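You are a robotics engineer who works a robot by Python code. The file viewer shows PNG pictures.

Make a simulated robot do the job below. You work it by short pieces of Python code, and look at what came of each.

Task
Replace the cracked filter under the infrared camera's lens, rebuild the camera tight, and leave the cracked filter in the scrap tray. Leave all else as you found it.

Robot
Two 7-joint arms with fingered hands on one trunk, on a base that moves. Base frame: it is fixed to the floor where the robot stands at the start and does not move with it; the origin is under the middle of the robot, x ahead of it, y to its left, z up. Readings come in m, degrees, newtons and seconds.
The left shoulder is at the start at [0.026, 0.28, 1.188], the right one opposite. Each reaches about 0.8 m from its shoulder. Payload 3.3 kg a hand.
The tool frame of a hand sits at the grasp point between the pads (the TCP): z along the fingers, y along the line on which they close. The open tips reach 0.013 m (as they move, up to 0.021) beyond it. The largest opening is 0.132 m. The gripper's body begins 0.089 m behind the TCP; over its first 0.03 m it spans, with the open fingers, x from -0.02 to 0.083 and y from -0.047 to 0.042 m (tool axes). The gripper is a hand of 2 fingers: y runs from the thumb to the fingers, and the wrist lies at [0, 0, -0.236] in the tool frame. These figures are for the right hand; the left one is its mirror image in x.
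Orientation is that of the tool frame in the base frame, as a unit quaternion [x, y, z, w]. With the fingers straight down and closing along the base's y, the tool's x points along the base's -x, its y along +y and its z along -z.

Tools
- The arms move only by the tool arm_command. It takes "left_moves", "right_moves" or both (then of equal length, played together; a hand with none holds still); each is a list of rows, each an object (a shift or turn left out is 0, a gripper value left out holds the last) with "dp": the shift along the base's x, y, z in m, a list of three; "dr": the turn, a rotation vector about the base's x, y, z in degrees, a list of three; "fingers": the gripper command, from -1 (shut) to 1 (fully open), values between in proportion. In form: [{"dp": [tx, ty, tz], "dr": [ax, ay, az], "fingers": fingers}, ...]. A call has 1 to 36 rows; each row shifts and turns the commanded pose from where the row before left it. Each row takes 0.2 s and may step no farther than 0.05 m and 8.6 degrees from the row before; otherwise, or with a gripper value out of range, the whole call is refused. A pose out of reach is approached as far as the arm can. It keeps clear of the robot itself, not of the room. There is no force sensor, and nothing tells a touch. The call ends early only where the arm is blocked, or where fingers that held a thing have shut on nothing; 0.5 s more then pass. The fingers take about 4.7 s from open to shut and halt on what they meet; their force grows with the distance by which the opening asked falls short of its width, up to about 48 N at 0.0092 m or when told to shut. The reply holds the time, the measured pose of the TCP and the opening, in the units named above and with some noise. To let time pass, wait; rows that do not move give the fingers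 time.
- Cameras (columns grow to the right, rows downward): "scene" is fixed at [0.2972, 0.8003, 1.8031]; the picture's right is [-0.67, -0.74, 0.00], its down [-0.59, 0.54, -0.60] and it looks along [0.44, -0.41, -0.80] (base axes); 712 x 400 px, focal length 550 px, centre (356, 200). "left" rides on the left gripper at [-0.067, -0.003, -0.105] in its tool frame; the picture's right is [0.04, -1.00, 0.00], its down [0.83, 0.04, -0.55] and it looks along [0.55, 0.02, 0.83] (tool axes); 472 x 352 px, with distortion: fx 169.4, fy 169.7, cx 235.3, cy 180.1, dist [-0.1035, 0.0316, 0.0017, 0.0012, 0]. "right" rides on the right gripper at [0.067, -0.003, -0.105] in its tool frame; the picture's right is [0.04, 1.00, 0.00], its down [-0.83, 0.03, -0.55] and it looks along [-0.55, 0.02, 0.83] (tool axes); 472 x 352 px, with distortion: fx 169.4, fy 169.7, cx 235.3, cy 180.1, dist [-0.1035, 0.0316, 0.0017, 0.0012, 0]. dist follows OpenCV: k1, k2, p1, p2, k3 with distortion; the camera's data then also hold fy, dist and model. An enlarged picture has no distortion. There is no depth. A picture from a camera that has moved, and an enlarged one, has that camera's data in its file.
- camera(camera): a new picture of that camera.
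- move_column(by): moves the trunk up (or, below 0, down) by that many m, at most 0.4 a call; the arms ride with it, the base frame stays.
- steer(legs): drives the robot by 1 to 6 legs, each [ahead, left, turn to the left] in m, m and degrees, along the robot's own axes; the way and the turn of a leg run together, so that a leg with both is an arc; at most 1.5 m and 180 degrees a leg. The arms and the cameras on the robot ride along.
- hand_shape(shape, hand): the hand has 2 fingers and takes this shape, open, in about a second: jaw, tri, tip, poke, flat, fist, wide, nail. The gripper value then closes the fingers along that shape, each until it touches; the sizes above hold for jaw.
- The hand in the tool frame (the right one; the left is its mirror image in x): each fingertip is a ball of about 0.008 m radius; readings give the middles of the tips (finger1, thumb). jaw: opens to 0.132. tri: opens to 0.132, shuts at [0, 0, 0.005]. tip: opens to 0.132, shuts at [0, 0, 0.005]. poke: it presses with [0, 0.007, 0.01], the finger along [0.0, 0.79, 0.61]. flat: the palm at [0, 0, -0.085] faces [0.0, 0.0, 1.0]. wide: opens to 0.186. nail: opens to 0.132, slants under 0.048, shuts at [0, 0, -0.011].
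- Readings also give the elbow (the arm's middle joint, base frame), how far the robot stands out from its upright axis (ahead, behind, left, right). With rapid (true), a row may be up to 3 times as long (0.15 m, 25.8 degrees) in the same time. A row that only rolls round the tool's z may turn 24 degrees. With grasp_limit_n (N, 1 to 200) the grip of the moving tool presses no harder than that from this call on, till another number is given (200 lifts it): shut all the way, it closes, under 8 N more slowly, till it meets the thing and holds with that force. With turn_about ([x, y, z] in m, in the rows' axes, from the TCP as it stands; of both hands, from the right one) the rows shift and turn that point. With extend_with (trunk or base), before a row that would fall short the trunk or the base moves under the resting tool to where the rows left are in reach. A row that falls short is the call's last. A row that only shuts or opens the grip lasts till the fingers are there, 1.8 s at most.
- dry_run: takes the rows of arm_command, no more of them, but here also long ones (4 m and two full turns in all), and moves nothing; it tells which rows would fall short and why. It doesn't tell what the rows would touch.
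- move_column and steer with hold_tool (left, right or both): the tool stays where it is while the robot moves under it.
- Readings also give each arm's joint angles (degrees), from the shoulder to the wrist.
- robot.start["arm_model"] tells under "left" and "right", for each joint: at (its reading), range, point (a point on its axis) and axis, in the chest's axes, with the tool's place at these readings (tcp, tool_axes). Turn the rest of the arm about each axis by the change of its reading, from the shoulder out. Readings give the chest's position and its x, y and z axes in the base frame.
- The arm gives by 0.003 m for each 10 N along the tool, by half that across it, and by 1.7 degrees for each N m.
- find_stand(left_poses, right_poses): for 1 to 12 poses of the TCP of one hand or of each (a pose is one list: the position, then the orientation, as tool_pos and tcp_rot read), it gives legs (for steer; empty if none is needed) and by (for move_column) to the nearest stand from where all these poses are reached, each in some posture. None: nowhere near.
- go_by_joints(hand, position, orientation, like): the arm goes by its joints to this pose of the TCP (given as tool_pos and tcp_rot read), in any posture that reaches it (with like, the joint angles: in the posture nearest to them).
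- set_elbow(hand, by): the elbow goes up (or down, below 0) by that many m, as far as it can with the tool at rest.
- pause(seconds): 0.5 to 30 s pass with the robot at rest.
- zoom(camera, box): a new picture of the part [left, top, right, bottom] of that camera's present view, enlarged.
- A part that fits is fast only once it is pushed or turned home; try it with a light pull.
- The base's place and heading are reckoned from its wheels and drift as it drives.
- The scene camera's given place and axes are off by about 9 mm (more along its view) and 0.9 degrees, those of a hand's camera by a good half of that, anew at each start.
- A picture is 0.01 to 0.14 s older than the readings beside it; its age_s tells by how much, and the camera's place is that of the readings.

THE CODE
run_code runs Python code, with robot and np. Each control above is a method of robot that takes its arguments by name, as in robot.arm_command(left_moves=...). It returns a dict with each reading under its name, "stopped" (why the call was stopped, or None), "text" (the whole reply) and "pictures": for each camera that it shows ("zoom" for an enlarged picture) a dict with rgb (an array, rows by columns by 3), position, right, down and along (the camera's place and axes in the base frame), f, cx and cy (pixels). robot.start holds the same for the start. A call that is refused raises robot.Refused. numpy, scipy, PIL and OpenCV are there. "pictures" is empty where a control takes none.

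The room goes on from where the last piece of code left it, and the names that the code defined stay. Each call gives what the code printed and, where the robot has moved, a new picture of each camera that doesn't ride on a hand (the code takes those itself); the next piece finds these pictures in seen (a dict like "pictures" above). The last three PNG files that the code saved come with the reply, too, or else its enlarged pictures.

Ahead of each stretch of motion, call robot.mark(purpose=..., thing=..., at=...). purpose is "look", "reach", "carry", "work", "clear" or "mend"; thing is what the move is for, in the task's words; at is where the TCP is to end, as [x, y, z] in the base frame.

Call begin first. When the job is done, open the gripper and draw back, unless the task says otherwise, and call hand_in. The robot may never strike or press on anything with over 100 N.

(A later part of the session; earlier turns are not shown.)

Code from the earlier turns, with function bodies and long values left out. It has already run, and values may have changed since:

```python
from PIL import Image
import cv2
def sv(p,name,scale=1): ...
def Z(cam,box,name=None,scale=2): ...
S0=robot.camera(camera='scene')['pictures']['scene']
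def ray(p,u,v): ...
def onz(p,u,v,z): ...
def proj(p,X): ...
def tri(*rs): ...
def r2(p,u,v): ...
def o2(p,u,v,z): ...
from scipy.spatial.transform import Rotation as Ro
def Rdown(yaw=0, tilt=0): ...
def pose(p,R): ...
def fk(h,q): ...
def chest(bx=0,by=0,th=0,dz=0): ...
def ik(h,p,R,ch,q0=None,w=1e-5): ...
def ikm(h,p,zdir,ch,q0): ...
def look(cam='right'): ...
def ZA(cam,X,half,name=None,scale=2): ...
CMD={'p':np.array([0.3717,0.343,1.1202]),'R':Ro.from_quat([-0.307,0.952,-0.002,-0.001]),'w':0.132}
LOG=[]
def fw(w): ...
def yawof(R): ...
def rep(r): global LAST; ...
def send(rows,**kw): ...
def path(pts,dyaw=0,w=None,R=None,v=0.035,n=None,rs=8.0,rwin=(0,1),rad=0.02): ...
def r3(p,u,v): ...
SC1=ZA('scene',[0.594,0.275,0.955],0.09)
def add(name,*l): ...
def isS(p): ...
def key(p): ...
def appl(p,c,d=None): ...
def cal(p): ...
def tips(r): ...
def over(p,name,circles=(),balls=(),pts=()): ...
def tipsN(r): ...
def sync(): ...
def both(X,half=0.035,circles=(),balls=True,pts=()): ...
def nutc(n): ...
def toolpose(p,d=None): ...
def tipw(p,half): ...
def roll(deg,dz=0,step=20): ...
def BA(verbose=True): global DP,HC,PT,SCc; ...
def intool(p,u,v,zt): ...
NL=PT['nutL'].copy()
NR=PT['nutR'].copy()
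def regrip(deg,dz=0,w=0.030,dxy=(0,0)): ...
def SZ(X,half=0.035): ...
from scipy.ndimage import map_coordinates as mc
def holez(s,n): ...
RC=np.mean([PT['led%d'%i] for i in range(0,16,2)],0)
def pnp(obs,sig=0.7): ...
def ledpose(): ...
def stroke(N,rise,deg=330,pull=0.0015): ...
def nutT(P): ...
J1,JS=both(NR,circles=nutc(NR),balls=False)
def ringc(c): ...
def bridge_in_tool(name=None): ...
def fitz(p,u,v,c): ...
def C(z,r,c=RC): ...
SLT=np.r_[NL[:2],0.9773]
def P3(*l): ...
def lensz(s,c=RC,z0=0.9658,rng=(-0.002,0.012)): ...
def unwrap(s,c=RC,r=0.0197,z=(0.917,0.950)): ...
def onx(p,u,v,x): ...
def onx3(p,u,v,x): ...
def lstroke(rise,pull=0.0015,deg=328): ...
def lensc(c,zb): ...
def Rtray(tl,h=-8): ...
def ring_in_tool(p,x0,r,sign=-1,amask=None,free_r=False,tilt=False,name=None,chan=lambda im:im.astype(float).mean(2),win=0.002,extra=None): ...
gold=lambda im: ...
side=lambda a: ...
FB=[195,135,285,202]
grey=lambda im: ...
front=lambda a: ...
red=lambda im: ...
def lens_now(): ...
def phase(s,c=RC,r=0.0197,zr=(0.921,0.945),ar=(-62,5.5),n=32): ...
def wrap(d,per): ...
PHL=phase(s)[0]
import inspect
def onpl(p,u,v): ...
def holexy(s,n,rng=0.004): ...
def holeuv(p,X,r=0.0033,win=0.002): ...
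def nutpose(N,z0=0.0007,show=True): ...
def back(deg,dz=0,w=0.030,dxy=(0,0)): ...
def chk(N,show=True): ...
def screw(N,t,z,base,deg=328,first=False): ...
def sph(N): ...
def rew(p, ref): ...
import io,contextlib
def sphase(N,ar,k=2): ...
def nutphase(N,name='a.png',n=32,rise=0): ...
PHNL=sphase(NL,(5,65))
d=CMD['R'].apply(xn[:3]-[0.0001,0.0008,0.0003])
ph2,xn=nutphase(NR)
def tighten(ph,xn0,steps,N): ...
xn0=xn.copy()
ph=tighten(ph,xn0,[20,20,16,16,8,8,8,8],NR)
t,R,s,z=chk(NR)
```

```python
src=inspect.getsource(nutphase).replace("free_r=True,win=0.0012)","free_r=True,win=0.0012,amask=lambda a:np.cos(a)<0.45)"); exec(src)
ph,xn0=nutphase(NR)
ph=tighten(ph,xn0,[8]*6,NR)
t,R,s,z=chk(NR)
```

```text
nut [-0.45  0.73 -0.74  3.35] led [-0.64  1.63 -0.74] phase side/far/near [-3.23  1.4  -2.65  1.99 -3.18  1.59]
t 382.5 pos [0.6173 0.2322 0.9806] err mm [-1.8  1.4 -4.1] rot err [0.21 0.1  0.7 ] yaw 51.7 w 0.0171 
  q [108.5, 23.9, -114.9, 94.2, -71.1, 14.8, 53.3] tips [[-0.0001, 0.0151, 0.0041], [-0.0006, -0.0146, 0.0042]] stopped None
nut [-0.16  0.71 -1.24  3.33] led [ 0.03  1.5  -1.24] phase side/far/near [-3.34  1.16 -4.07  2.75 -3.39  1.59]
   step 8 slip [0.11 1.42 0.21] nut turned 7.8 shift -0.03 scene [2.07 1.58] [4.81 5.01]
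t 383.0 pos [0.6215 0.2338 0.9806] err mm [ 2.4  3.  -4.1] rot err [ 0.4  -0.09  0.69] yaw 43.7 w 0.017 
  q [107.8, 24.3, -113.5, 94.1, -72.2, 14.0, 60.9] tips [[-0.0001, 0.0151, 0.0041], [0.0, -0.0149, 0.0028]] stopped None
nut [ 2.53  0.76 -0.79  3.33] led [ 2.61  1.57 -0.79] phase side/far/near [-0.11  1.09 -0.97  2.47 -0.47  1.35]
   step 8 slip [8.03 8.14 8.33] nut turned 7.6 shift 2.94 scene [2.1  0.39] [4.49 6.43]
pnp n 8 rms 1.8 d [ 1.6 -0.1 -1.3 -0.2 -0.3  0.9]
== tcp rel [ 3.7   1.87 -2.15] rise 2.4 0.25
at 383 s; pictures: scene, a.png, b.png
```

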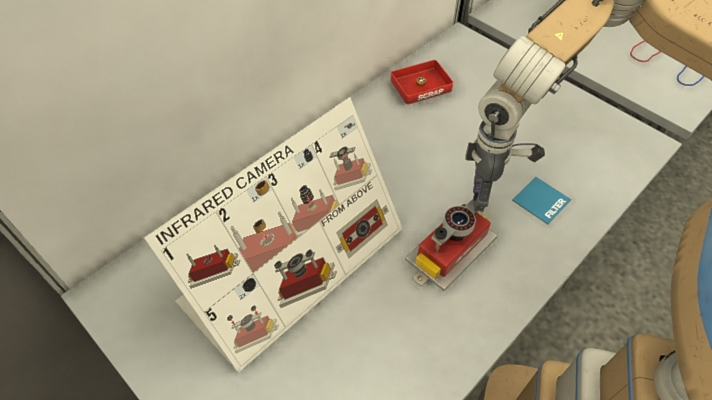

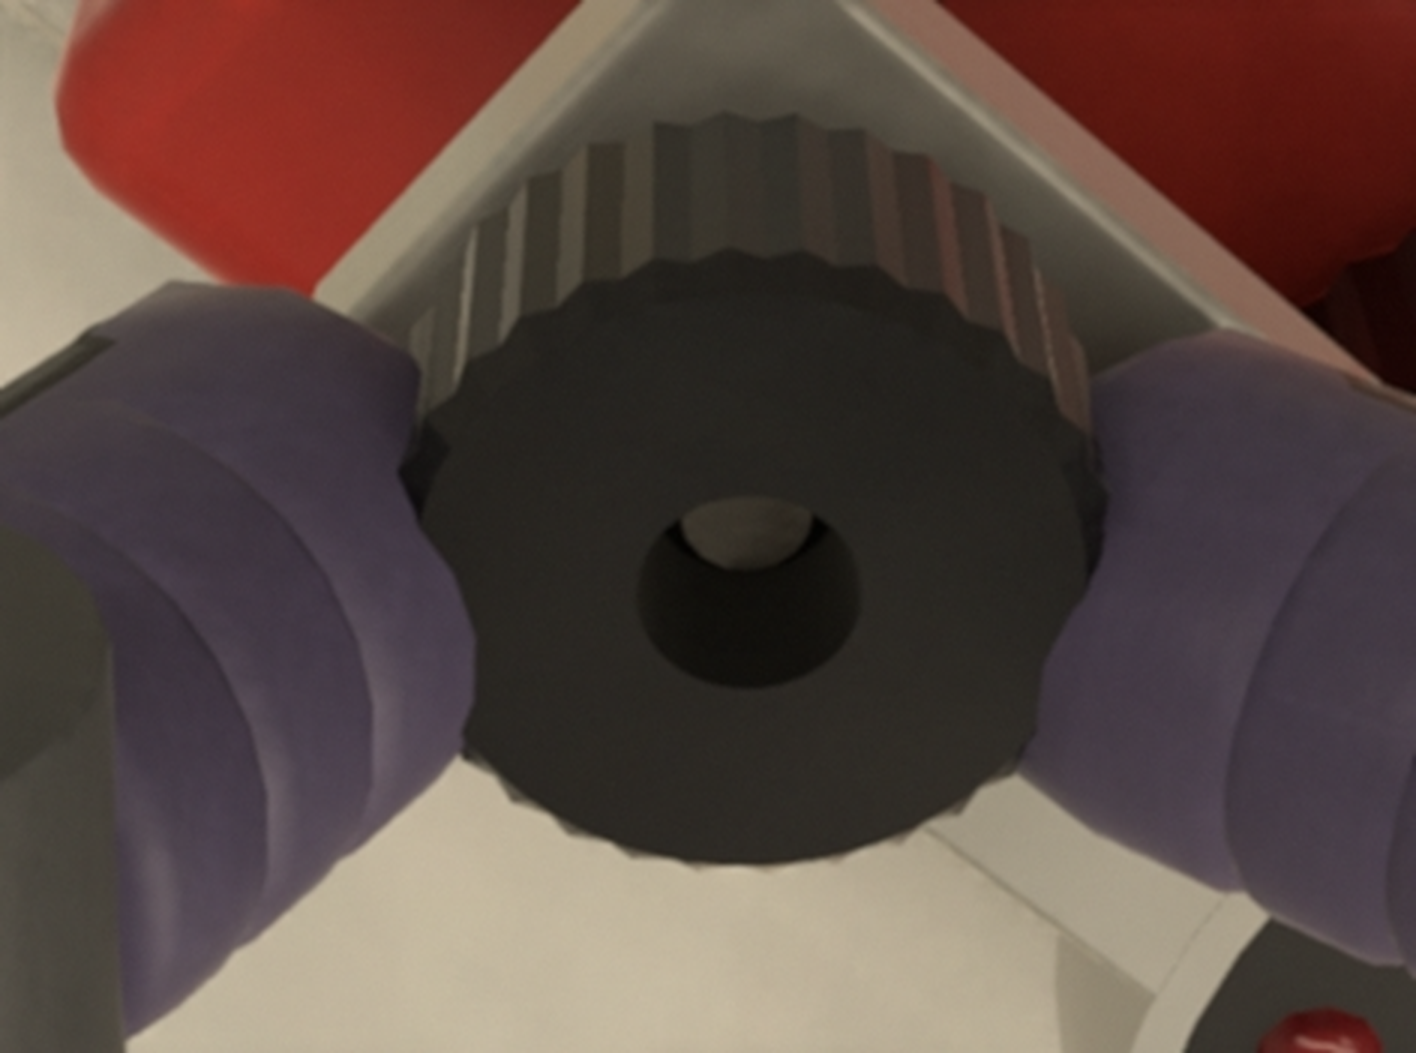

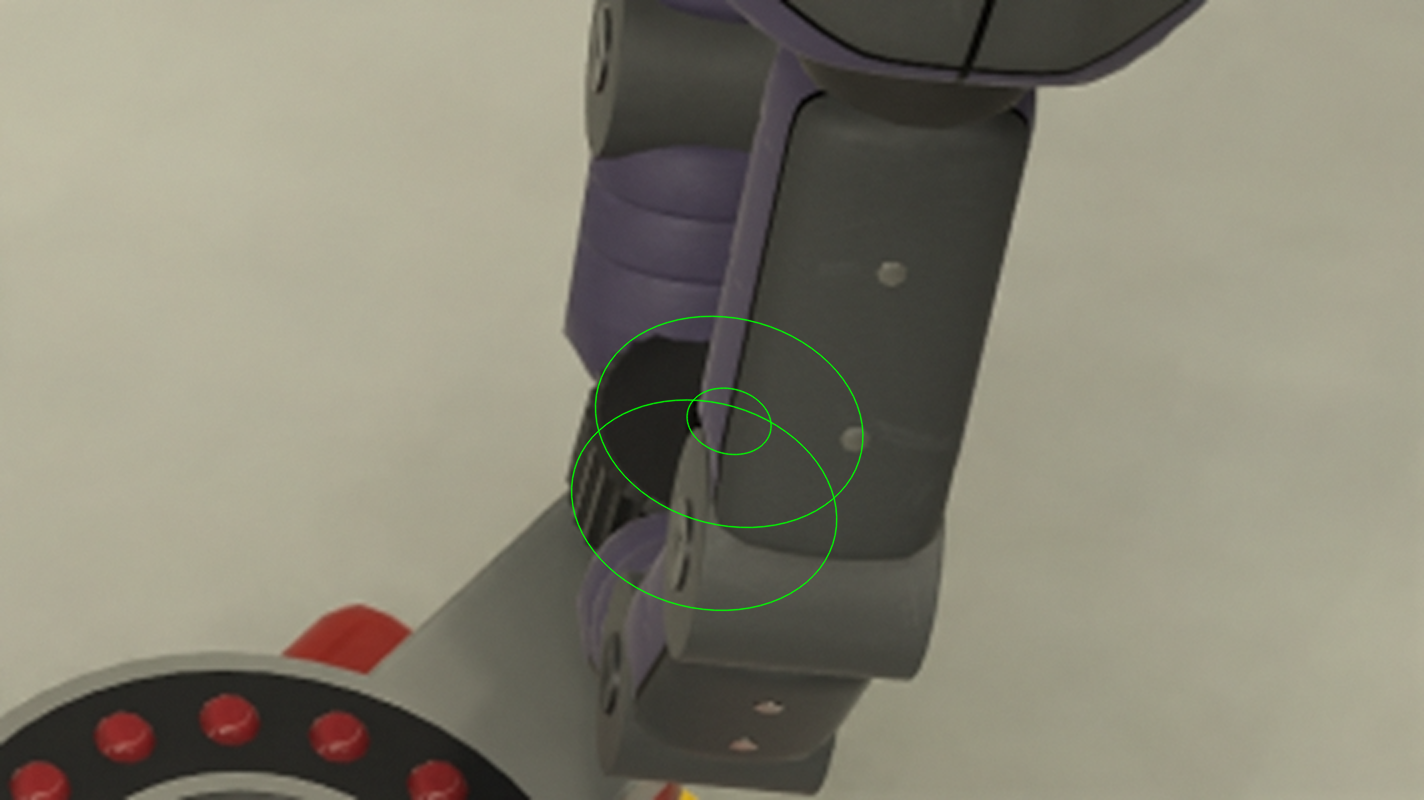

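```python
robot.mark(purpose='clear',thing='thumb nut',at=[0.56,0.16,1.10])
r=send([{'fingers':fw(0.036)}])
hNR=Z('right',FB)
ims=[]
for k in ['C2','C3','C4','D1','E1','F1','I1','J1','K0']:
    p=globals()[k]; t,R=toolpose(p); print(k,t,round(yawof(R),1),round(p['f']))
    im=p['rgb'].copy(); cv2.putText(im,k,(10,30),0,1,(0,255,0),2); ims.append(im)
Image.fromarray(np.vstack([np.hstack(ims[i:i+3]) for i in (0,3,6)])).save('a.png'); sv(hNR,'b.png',3)
for i,l in enumerate(LOG[:22]): print(i,l['clock'],l['right_tool_pos'],round(yawof(Ro.from_quat(l['right_tcp_rot'])),1),l['right_gripper_width'])
```

```text
t 384.0 pos [0.6178 0.2324 0.9813] err mm [-1.3  1.6 -3.4] rot err [0.21 0.08 0.54] yaw 43.5 w 0.0375 
  q [107.8, 24.1, -113.5, 93.8, -72.4, 14.4, 60.9] tips [[0.0002, 0.0253, 0.005], [0.0001, -0.0268, 0.0039]] stopped None
C2 [0.5951 0.3362 1.0451] -57.9 914
C3 [0.5951 0.3362 1.0451] -57.9 1099
C4 [0.5951 0.3362 1.0451] -57.9 1103
D1 [0.6057 0.3429 0.9826] -62.0 600
E1 [0.6058 0.3445 0.9824] -62.0 612
F1 [0.6086 0.3428 0.984 ] 98.4 620
I1 [0.494  0.3459 0.8763] 110.1 611
J1 [0.6181 0.2319 0.9825] -50.0 610
K0 [0.4972 0.2606 0.8768] 105.0 619
0 6.7 [0.5004, 0.2828, 1.0868] -10.0 0.088
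1 8.7 [0.5943, 0.3365, 1.0452] -57.9 0.0557
2 10.1 [0.6062, 0.343, 0.9831] -62.0 0.0329
3 11.3 [0.6075, 0.3455, 0.9838] -62.0 0.0183
4 13.4 [0.6073, 0.343, 0.9837] 98.4 0.0179
5 15.4 [0.606, 0.3444, 0.9846] -91.6 0.0179
6 24.0 [0.6074, 0.3462, 0.9873] -91.6 0.0179
7 32.7 [0.608, 0.3439, 0.9895] -91.9 0.0173
8 41.2 [0.6076, 0.3432, 0.9879] -91.8 0.016
9 49.6 [0.6073, 0.3442, 0.9924] -91.8 0.0182
10 56.1 [0.4958, 0.3447, 0.8861] 110.1 0.0182
11 57.7 [0.4936, 0.3444, 0.8757] 110.1 0.0359
12 64.6 [0.618, 0.2313, 0.982] -50.1 0.0364
13 69.1 [0.6176, 0.2315, 0.9836] -84.8 0.02
14 77.6 [0.6155, 0.2313, 0.9849] -84.9 0.0181
15 86.1 [0.6169, 0.2306, 0.9864] -84.5 0.0189
16 94.3 [0.6168, 0.2308, 0.9868] -84.6 0.0175
17 102.8 [0.6176, 0.2323, 0.9904] -84.3 0.0183
18 109.7 [0.4979, 0.2615, 0.8775] 105.1 0.0183
19 110.9 [0.4977, 0.2621, 0.8767] 105.1 0.0361
20 113.7 [0.6135, 0.2869, 0.9681] 95.2 0.0727
21 115.1 [0.6113, 0.2877, 0.9649] 95.2 0.0513
at 384 s; pictures: scene, a.png, b.png
```

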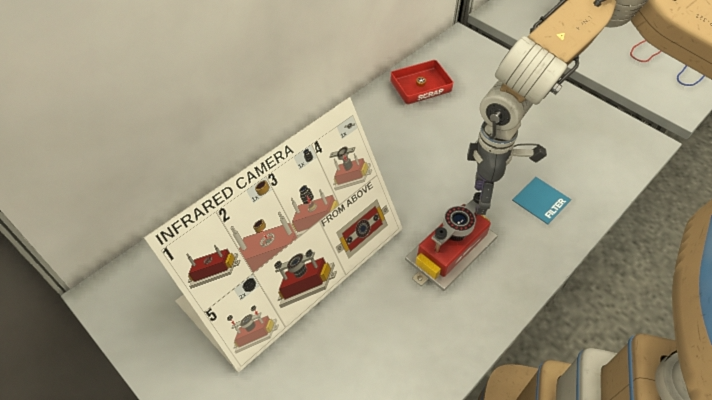

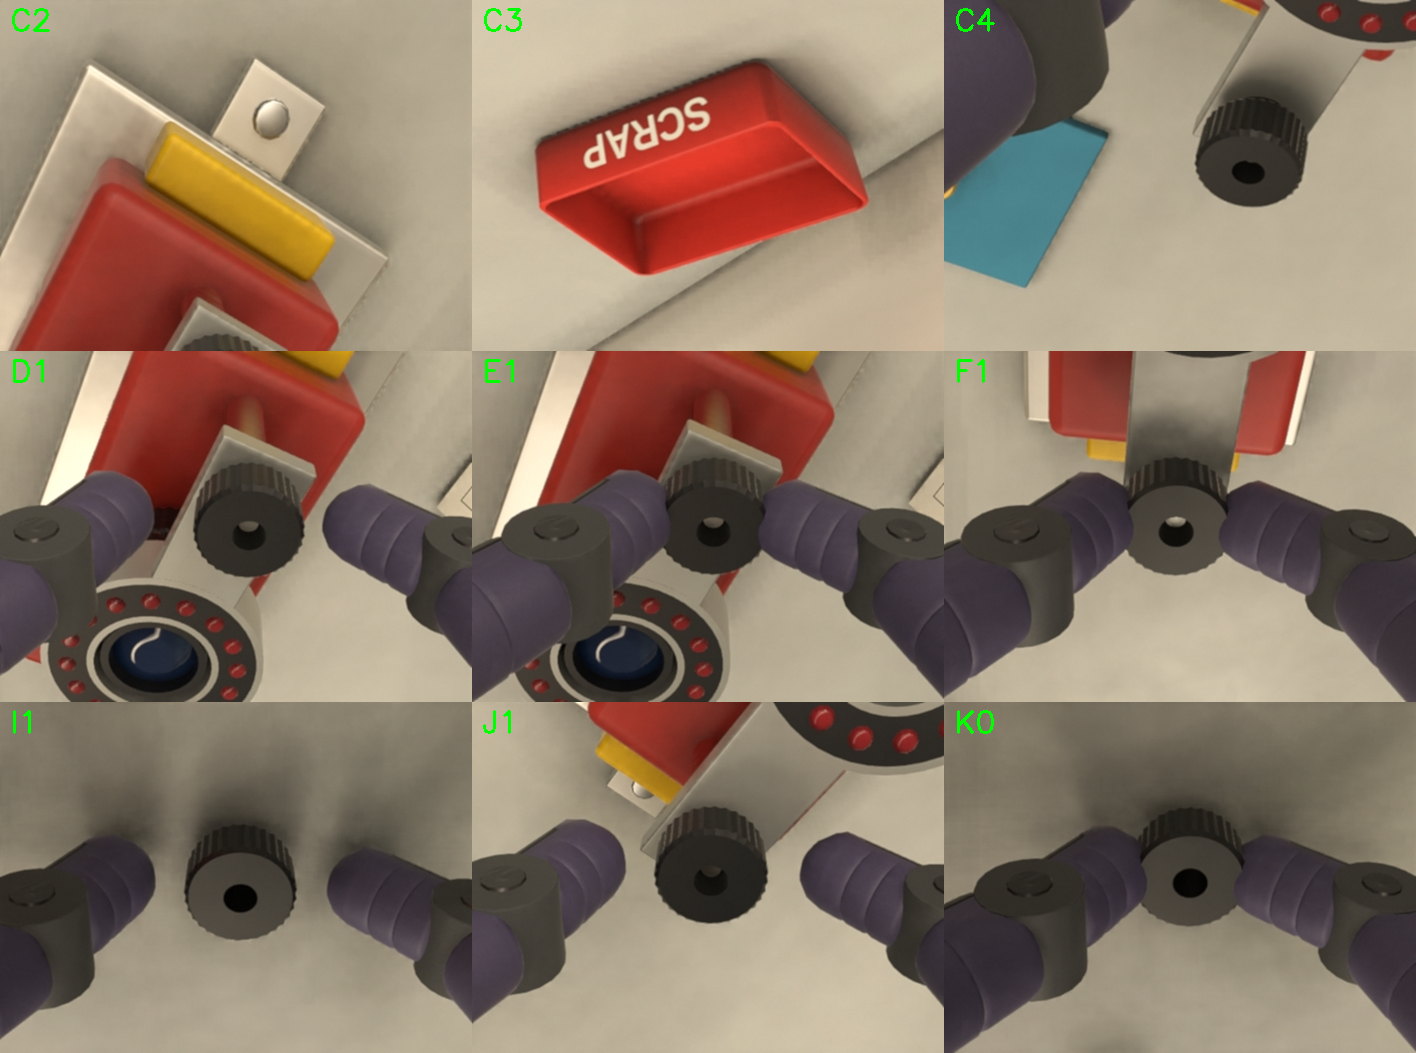

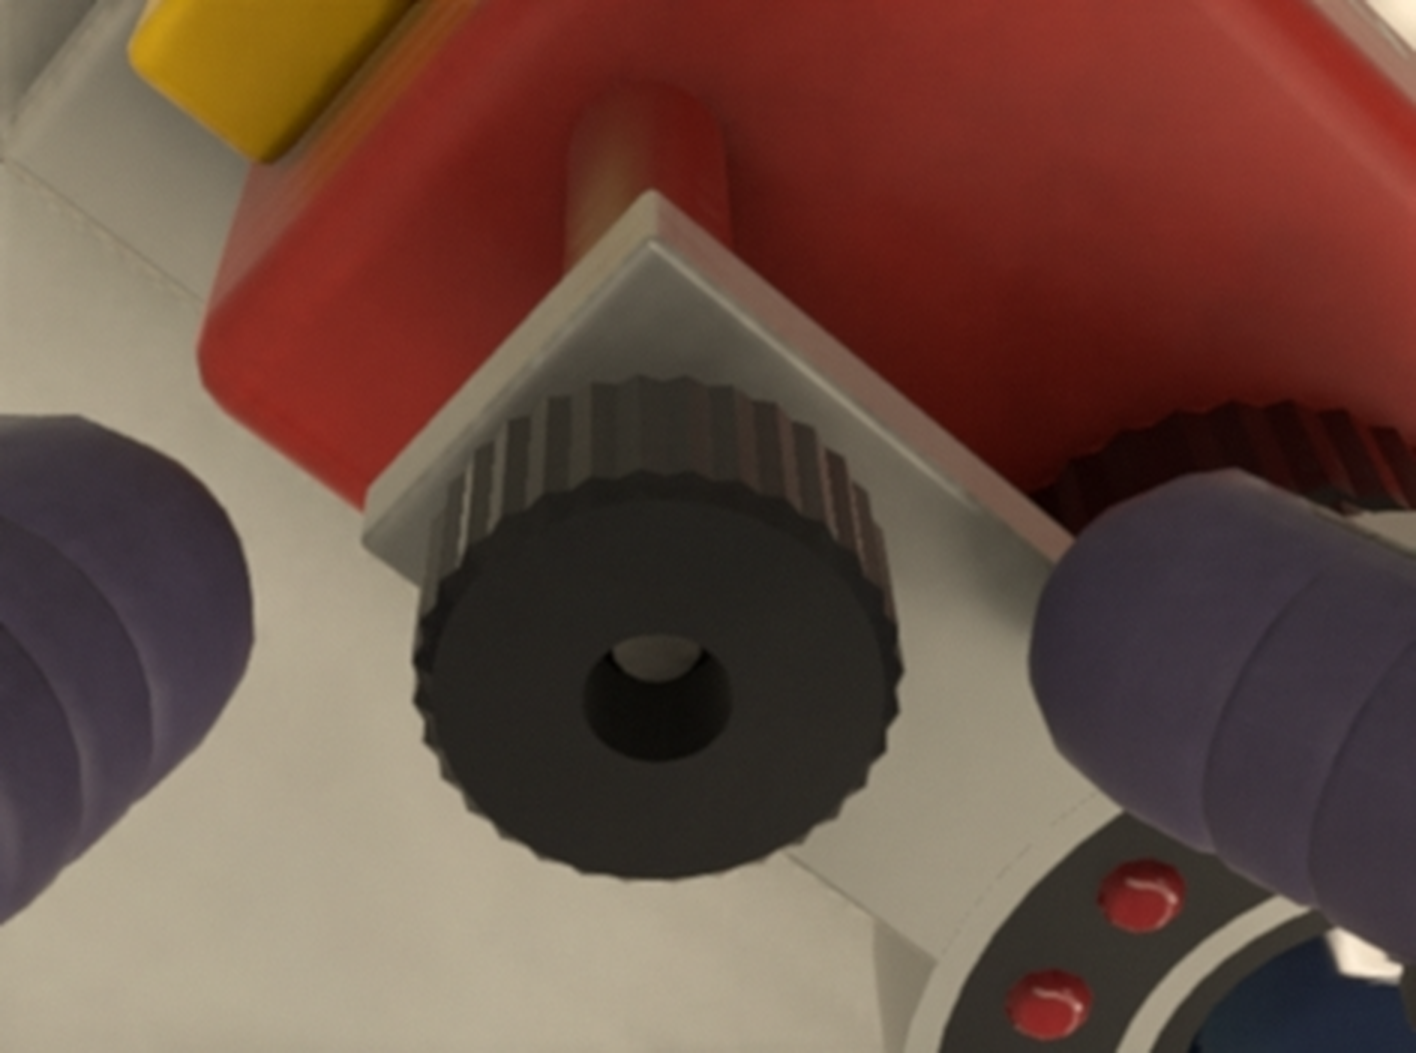

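```python
def studdepth(p,N,rise=0):
    t,R=toolpose(p); x0=R.inv().apply(N+[0,0,rise]-t)
    q=appl(p,HC); t0,R0=toolpose(p,np.zeros(6)); g=cv2.GaussianBlur(p['rgb'].astype(float).mean(2),(0,0),0.6)
    # coarse search for the hole's far arc
    a=np.radians(np.arange(65,296,5.0)); e=np.stack([np.cos(a),np.sin(a),0*a],1); best=[]
    S=lambda X: mc(g,(proj(q,t0+R0.apply(X))-.5).T[::-1],order=1)
    for dx in np.arange(-0.003,0.003,0.0002):
        for dy in np.arange(-0.003,0.003,0.0002):
            c=x0+[dx,dy,0]; best.append((np.clip(S(c+0.0036*e)-S(c+0.003*e),-10,10).mean(),dx,dy))
    b=max(best); x0=x0+[b[1],b[2],0]
    with contextlib.redirect_stdout(io.StringIO()):
        x=ring_in_tool(p,x0,0.0033,sign=1,free_r=True,win=0.0007,amask=lambda a:np.cos(a)<0.55)
    dn=R.inv().apply([0,0,-1.0]); out=[]
    for a in np.radians(np.arange(150,211,3.0)):
        ds=np.linspace(0.0032,0.0072,161); G=S(x[:3]+0.002*np.array([np.cos(a),np.sin(a),0])+ds[:,None]*dn)
        dG=np.gradient(G); w=np.clip(dG-0.4*dG.max(),0,None); out.append((w*ds).sum()/w.sum())
    return round(float(np.median(out))*1000,3),(x[:4]*1000).round(2)
for k,N in (('D1',NL),('E1',NL),('F1',NL),('J1',NR)): print(k,studdepth(globals()[k],N))
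for i in range(3):
    with contextlib.redirect_stdout(io.StringIO()): ledpose()
    print('now R',studdepth(ZA('right',NR,0.035),NR),studdepth(Z('right',FB),NR))
```

```text
D1 (4.838, array([-0.67,  1.87,  0.33,  3.24]))
E1 (4.861, array([-0.56,  0.38,  0.08,  3.22]))
F1 (5.713, array([-1.04,  0.84,  1.64,  3.3 ]))
J1 (4.888, array([-0.21, -0.51,  0.17,  3.23]))
now R (4.67, array([-0.34,  0.28, -0.88,  3.24])) (4.658, array([-0.28,  0.27, -0.88,  3.29]))
now R (4.648, array([-0.34,  0.28, -0.85,  3.25])) (4.652, array([-0.29,  0.27, -0.85,  3.29]))
now R (4.65, array([-0.35,  0.28, -0.85,  3.25])) (4.647, array([-0.29,  0.27, -0.85,  3.29]))
at 384 s; pictures: 730_zoom.png, 732_zoom.png, 733_zoom.png
```

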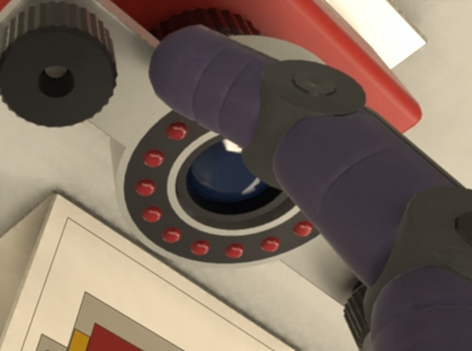

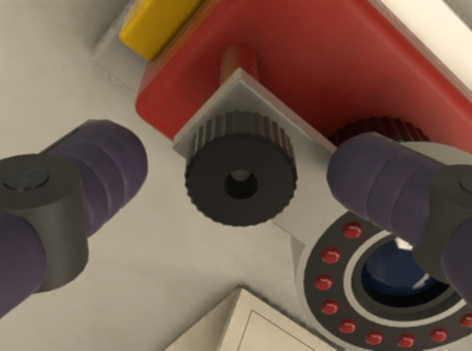

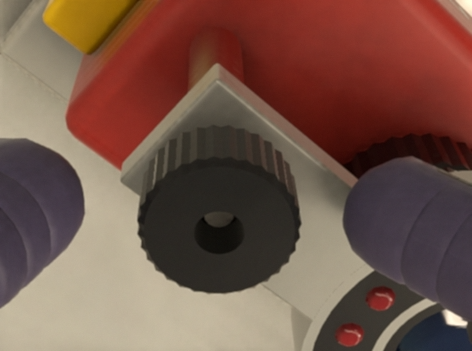

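```python
t,R=ledpose(); CMD['p']=t.copy(); p0=t.copy()
rows=path([[p0[0],p0[1],1.04],[0.56,0.16,1.10]],v=0.03,rad=0.03)
for w in rows[3:]: w['fingers']=fw(0.08)
r=send(rows)
sF=Z('scene',[int(v) for v in (380,180,558,280)]); sv(sF,'a.png',2)
print('nuts',holez(SZ(NL,0.03),NL),holez(SZ(NR,0.03),NR))
sT=Z('scene',[377,57,466,107]); sv(sT,'b.png',2)
Image.fromarray(np.vstack([rew(SC1,sF),sF['rgb']])).resize((1068,1200),Image.LANCZOS).save('c.png')
```

```text
pnp n 9 rms 0.25 d [ 0.7 -0.9  0.7 -0.1 -0.7  0.2]
t 385.8 pos [0.5595 0.1598 1.1006] err mm [-0.5 -0.2  0.6] rot err [ 0.26 -0.02  0.43] yaw 43.4 w 0.0784 
  q [134.2, 34.5, -114.8, 121.5, -72.5, 30.4, 76.3] tips [[-0.0009, 0.0484, 0.0047], [-0.0002, -0.0484, 0.0036]] stopped None
nuts (12.6, 0.25) (15.9, 0.05)
at 386 s; pictures: scene, a.png, b.png, c.png
```

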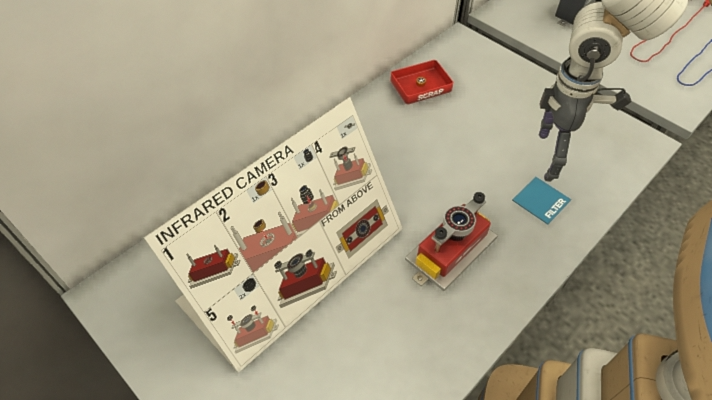

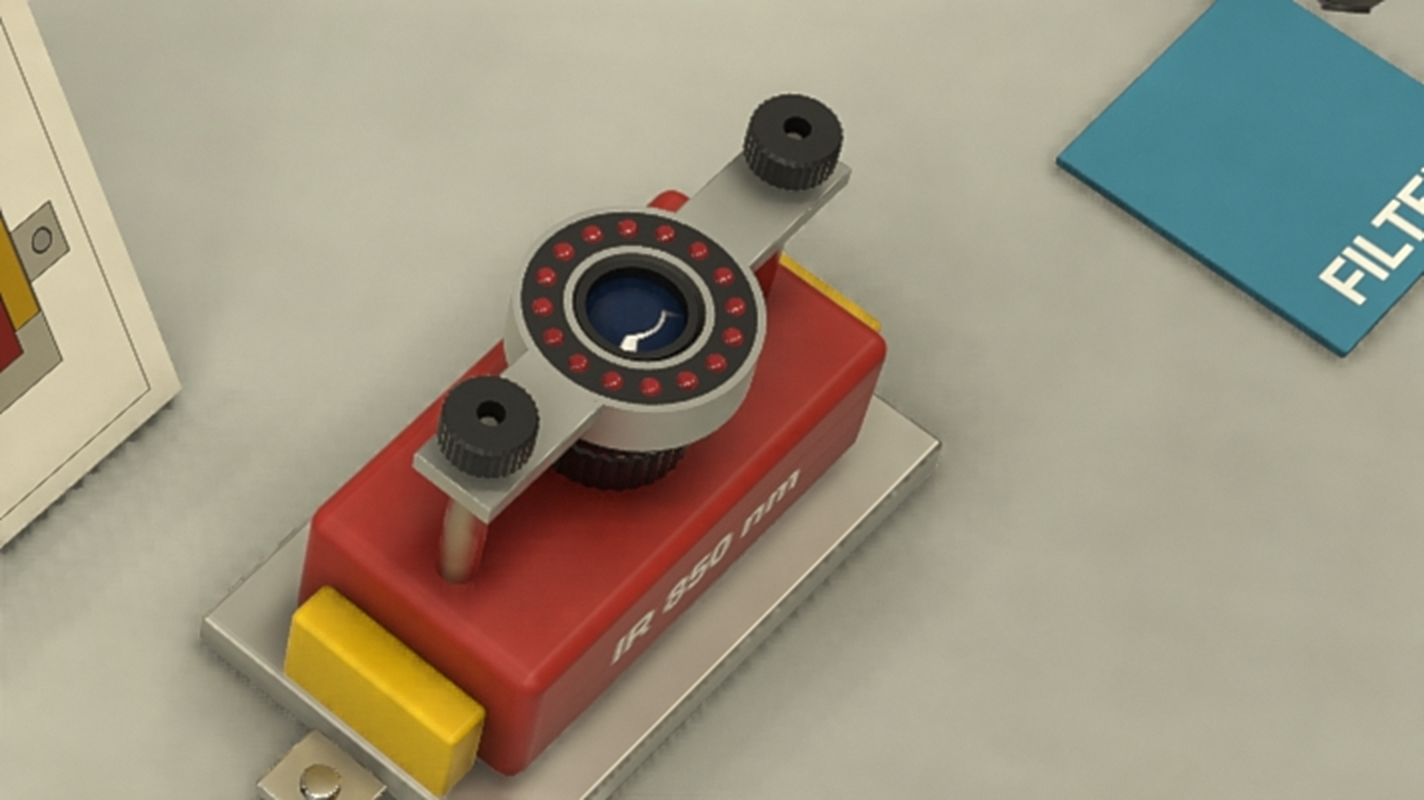

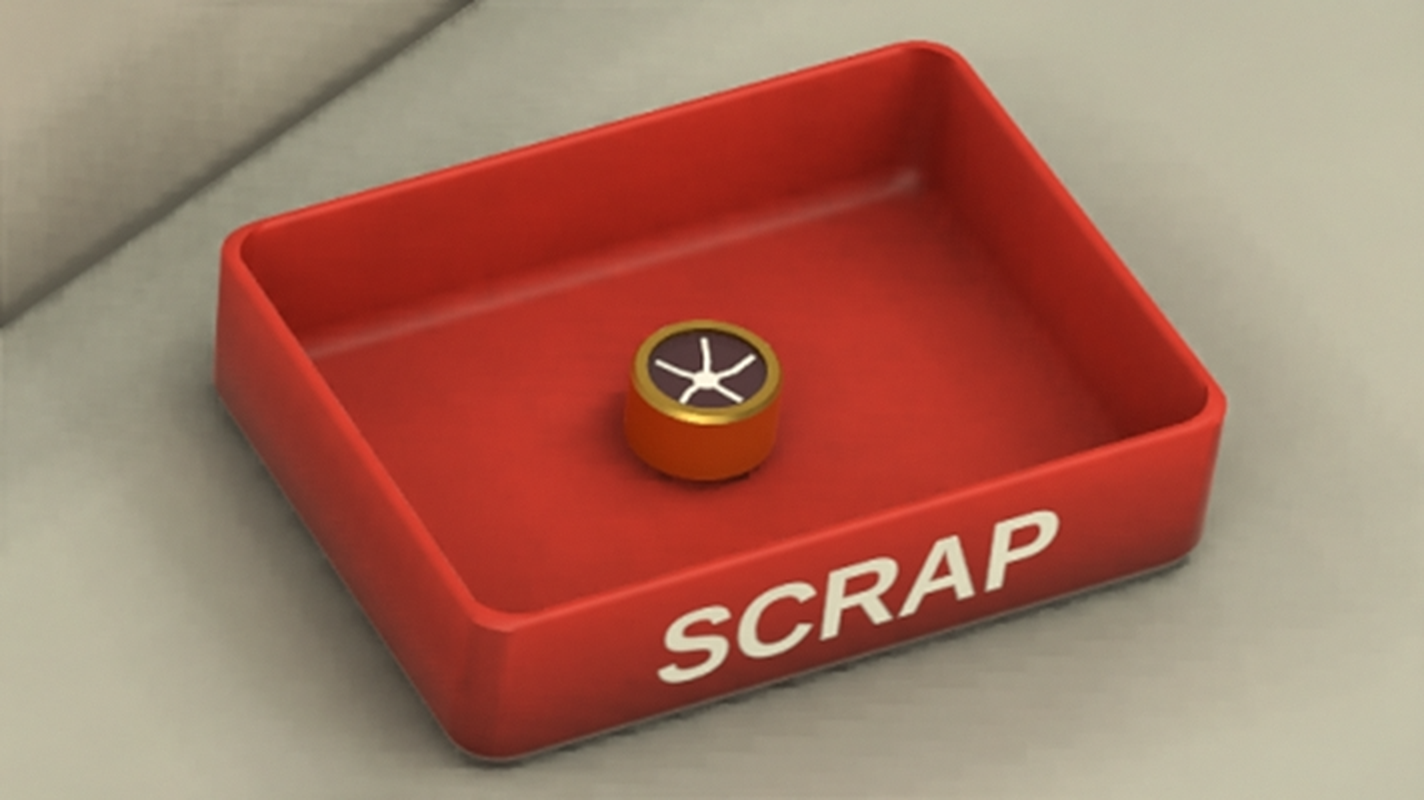

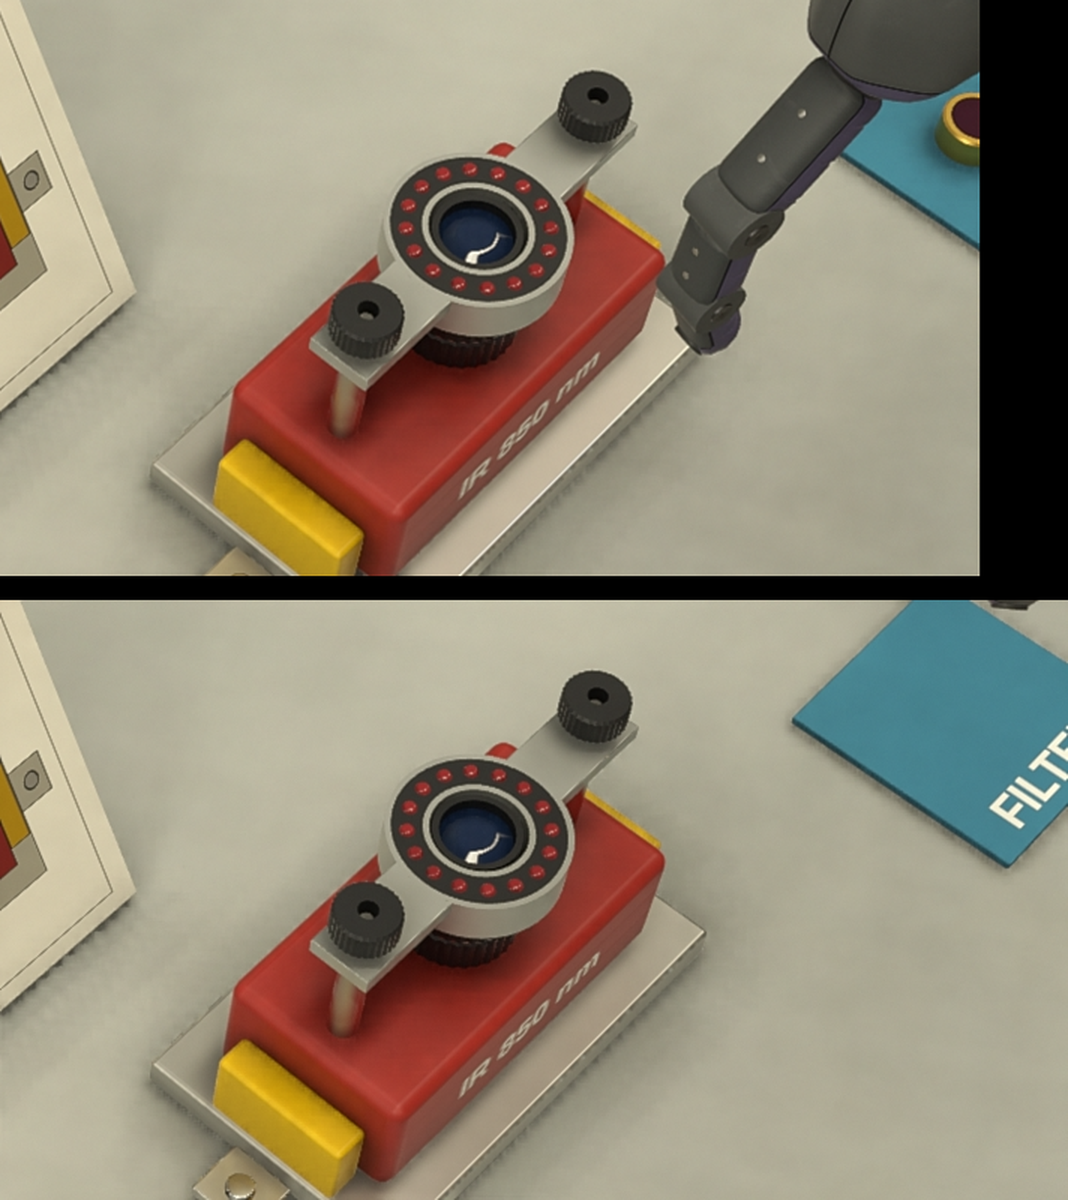

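```python
s=SZ(RC+[0,0,-0.03],0.035)
print('lens phase now',phase(s,zr=(0.921,0.928),ar=(-30,30)),'earlier',[(k,np.round(phase(globals()[k],zr=(0.921,0.928),ar=(-30,30)),2)) for k in ('SB','ZS')],'PHL',PHL, phase(s,zr=(0.921,0.928)))
print('nut L phase',sphase(NL,(5,65)),PHNL,'nut R',sphase(NR,(-65,-10)))
Image.fromarray(np.vstack([S0['rgb'],look('scene')[1]['rgb']])).resize((1068,1200),Image.LANCZOS).save('a.png'); sv(s,'b.png',2)
```

```text
lens phase now (2.824406516456647, 0.08991969731906851) earlier [('SB', array([-2.92,  0.26])), ('ZS', array([1.15, 0.31]))] PHL -3.973930796763321 (3.4282933693959965, 1.0375440109570366)
nut L phase (np.float64(-5.610854455668903), np.float64(3.536677802938866)) (np.float64(5.507489736511092), np.float64(3.6416147016814024)) nut R (np.float64(5.5048750268709155), np.float64(4.650642474029811))
at 386 s; pictures: a.png, b.png
```

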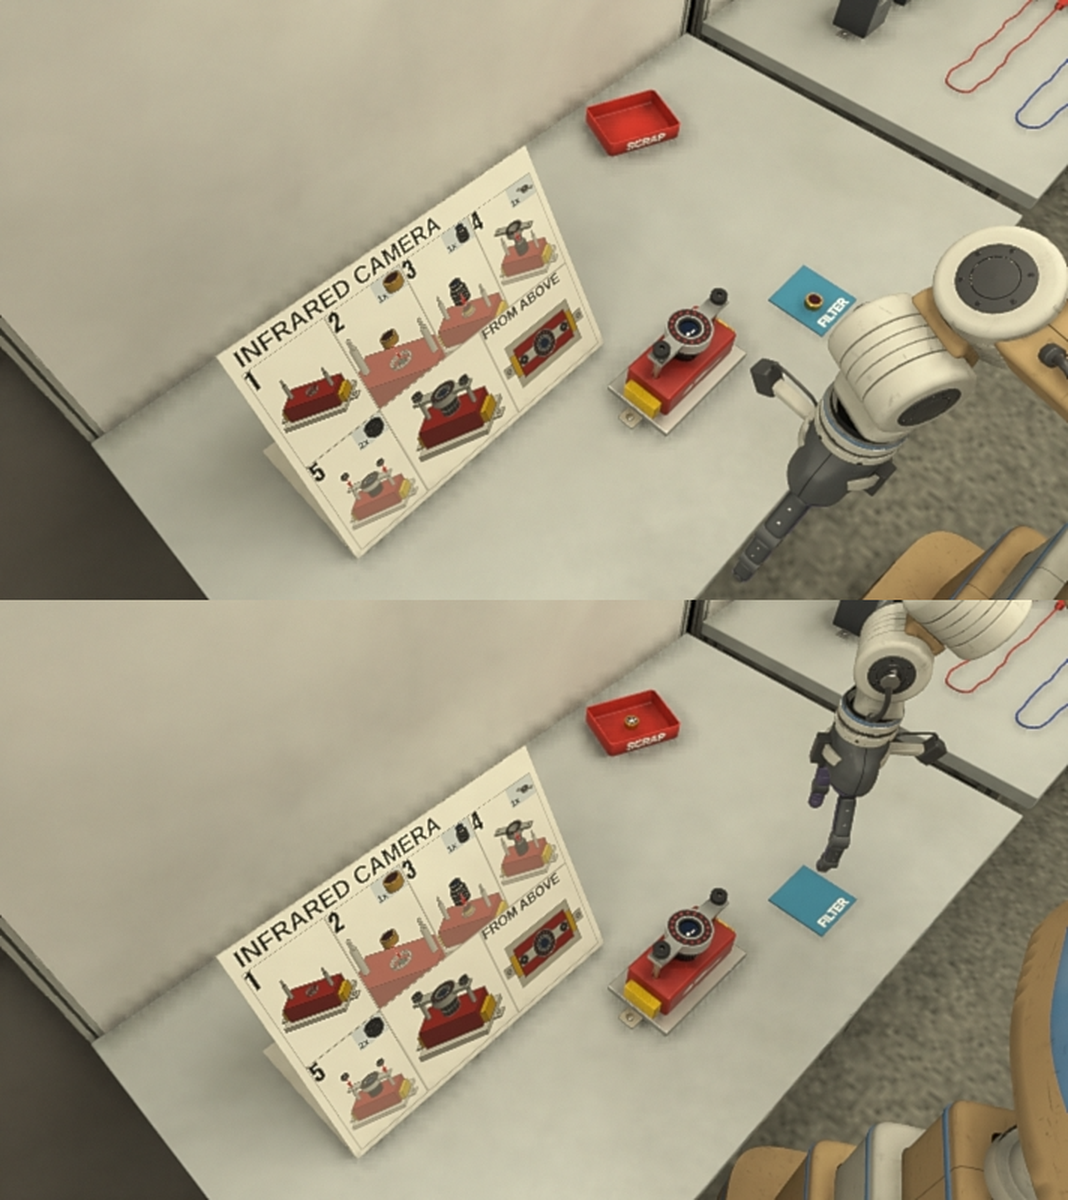

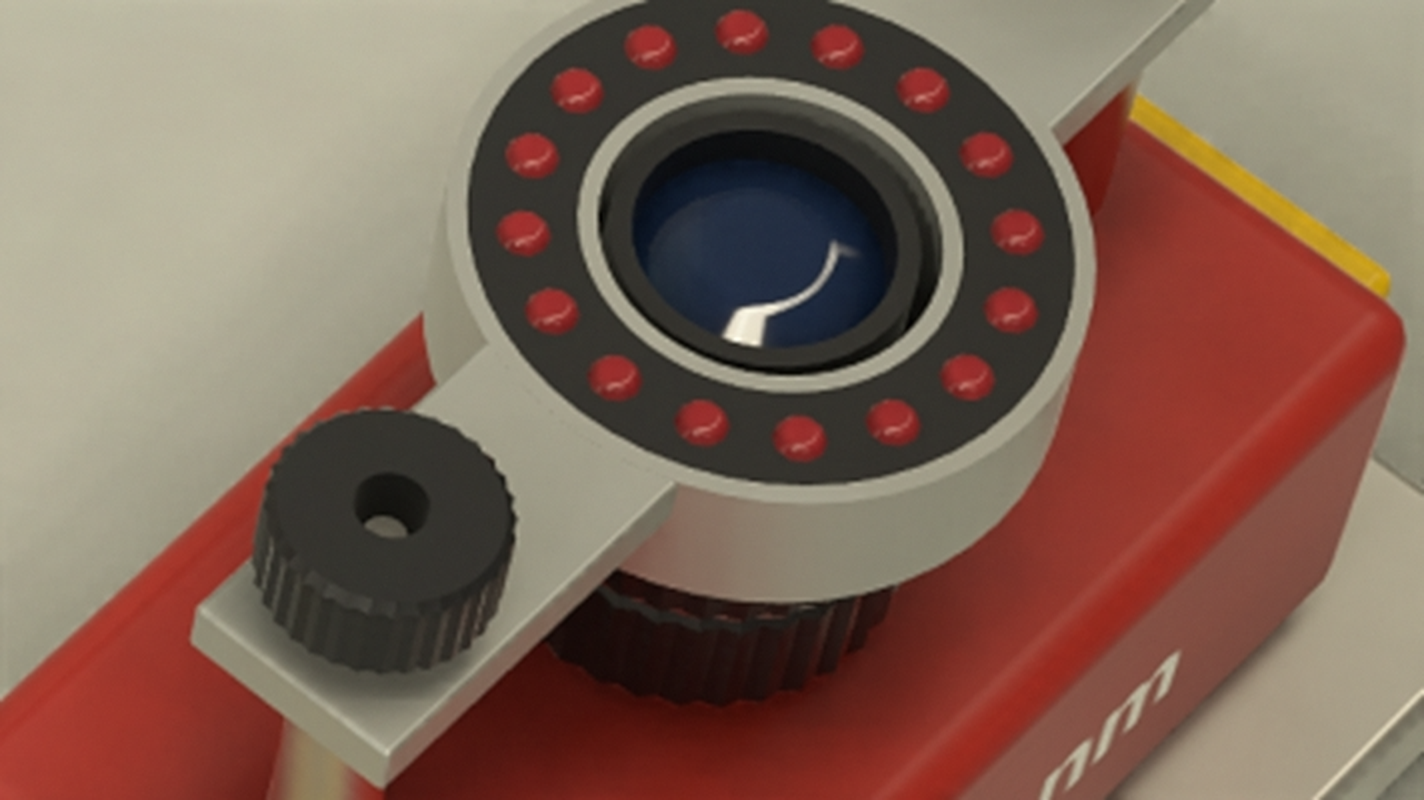

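```python
s=SZ(SLT+[0,0,0.005],0.03); over(s,'b.png')
```

```text
at 386 s; pictures: b.png
```

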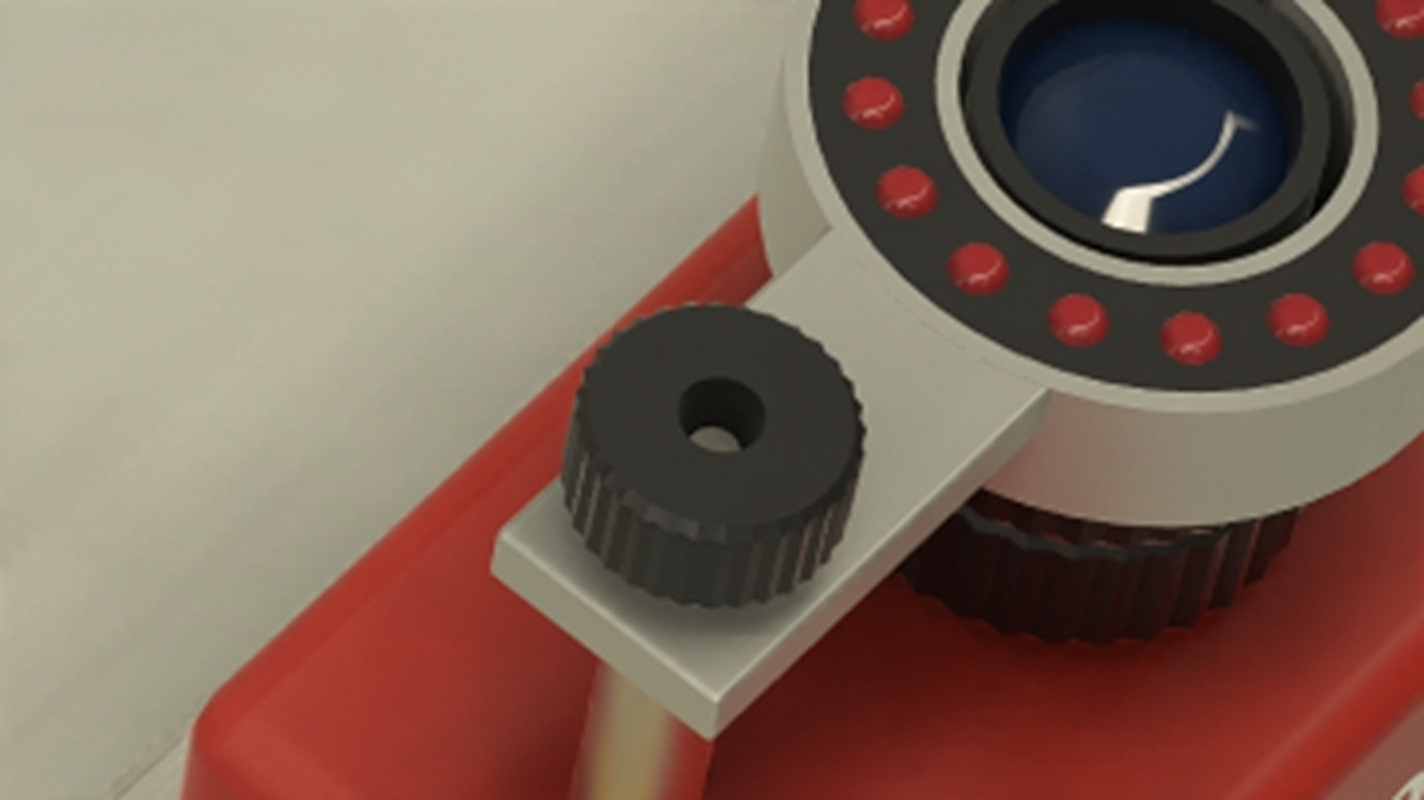

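Request:
hand_in()

```text
Handed in.
```

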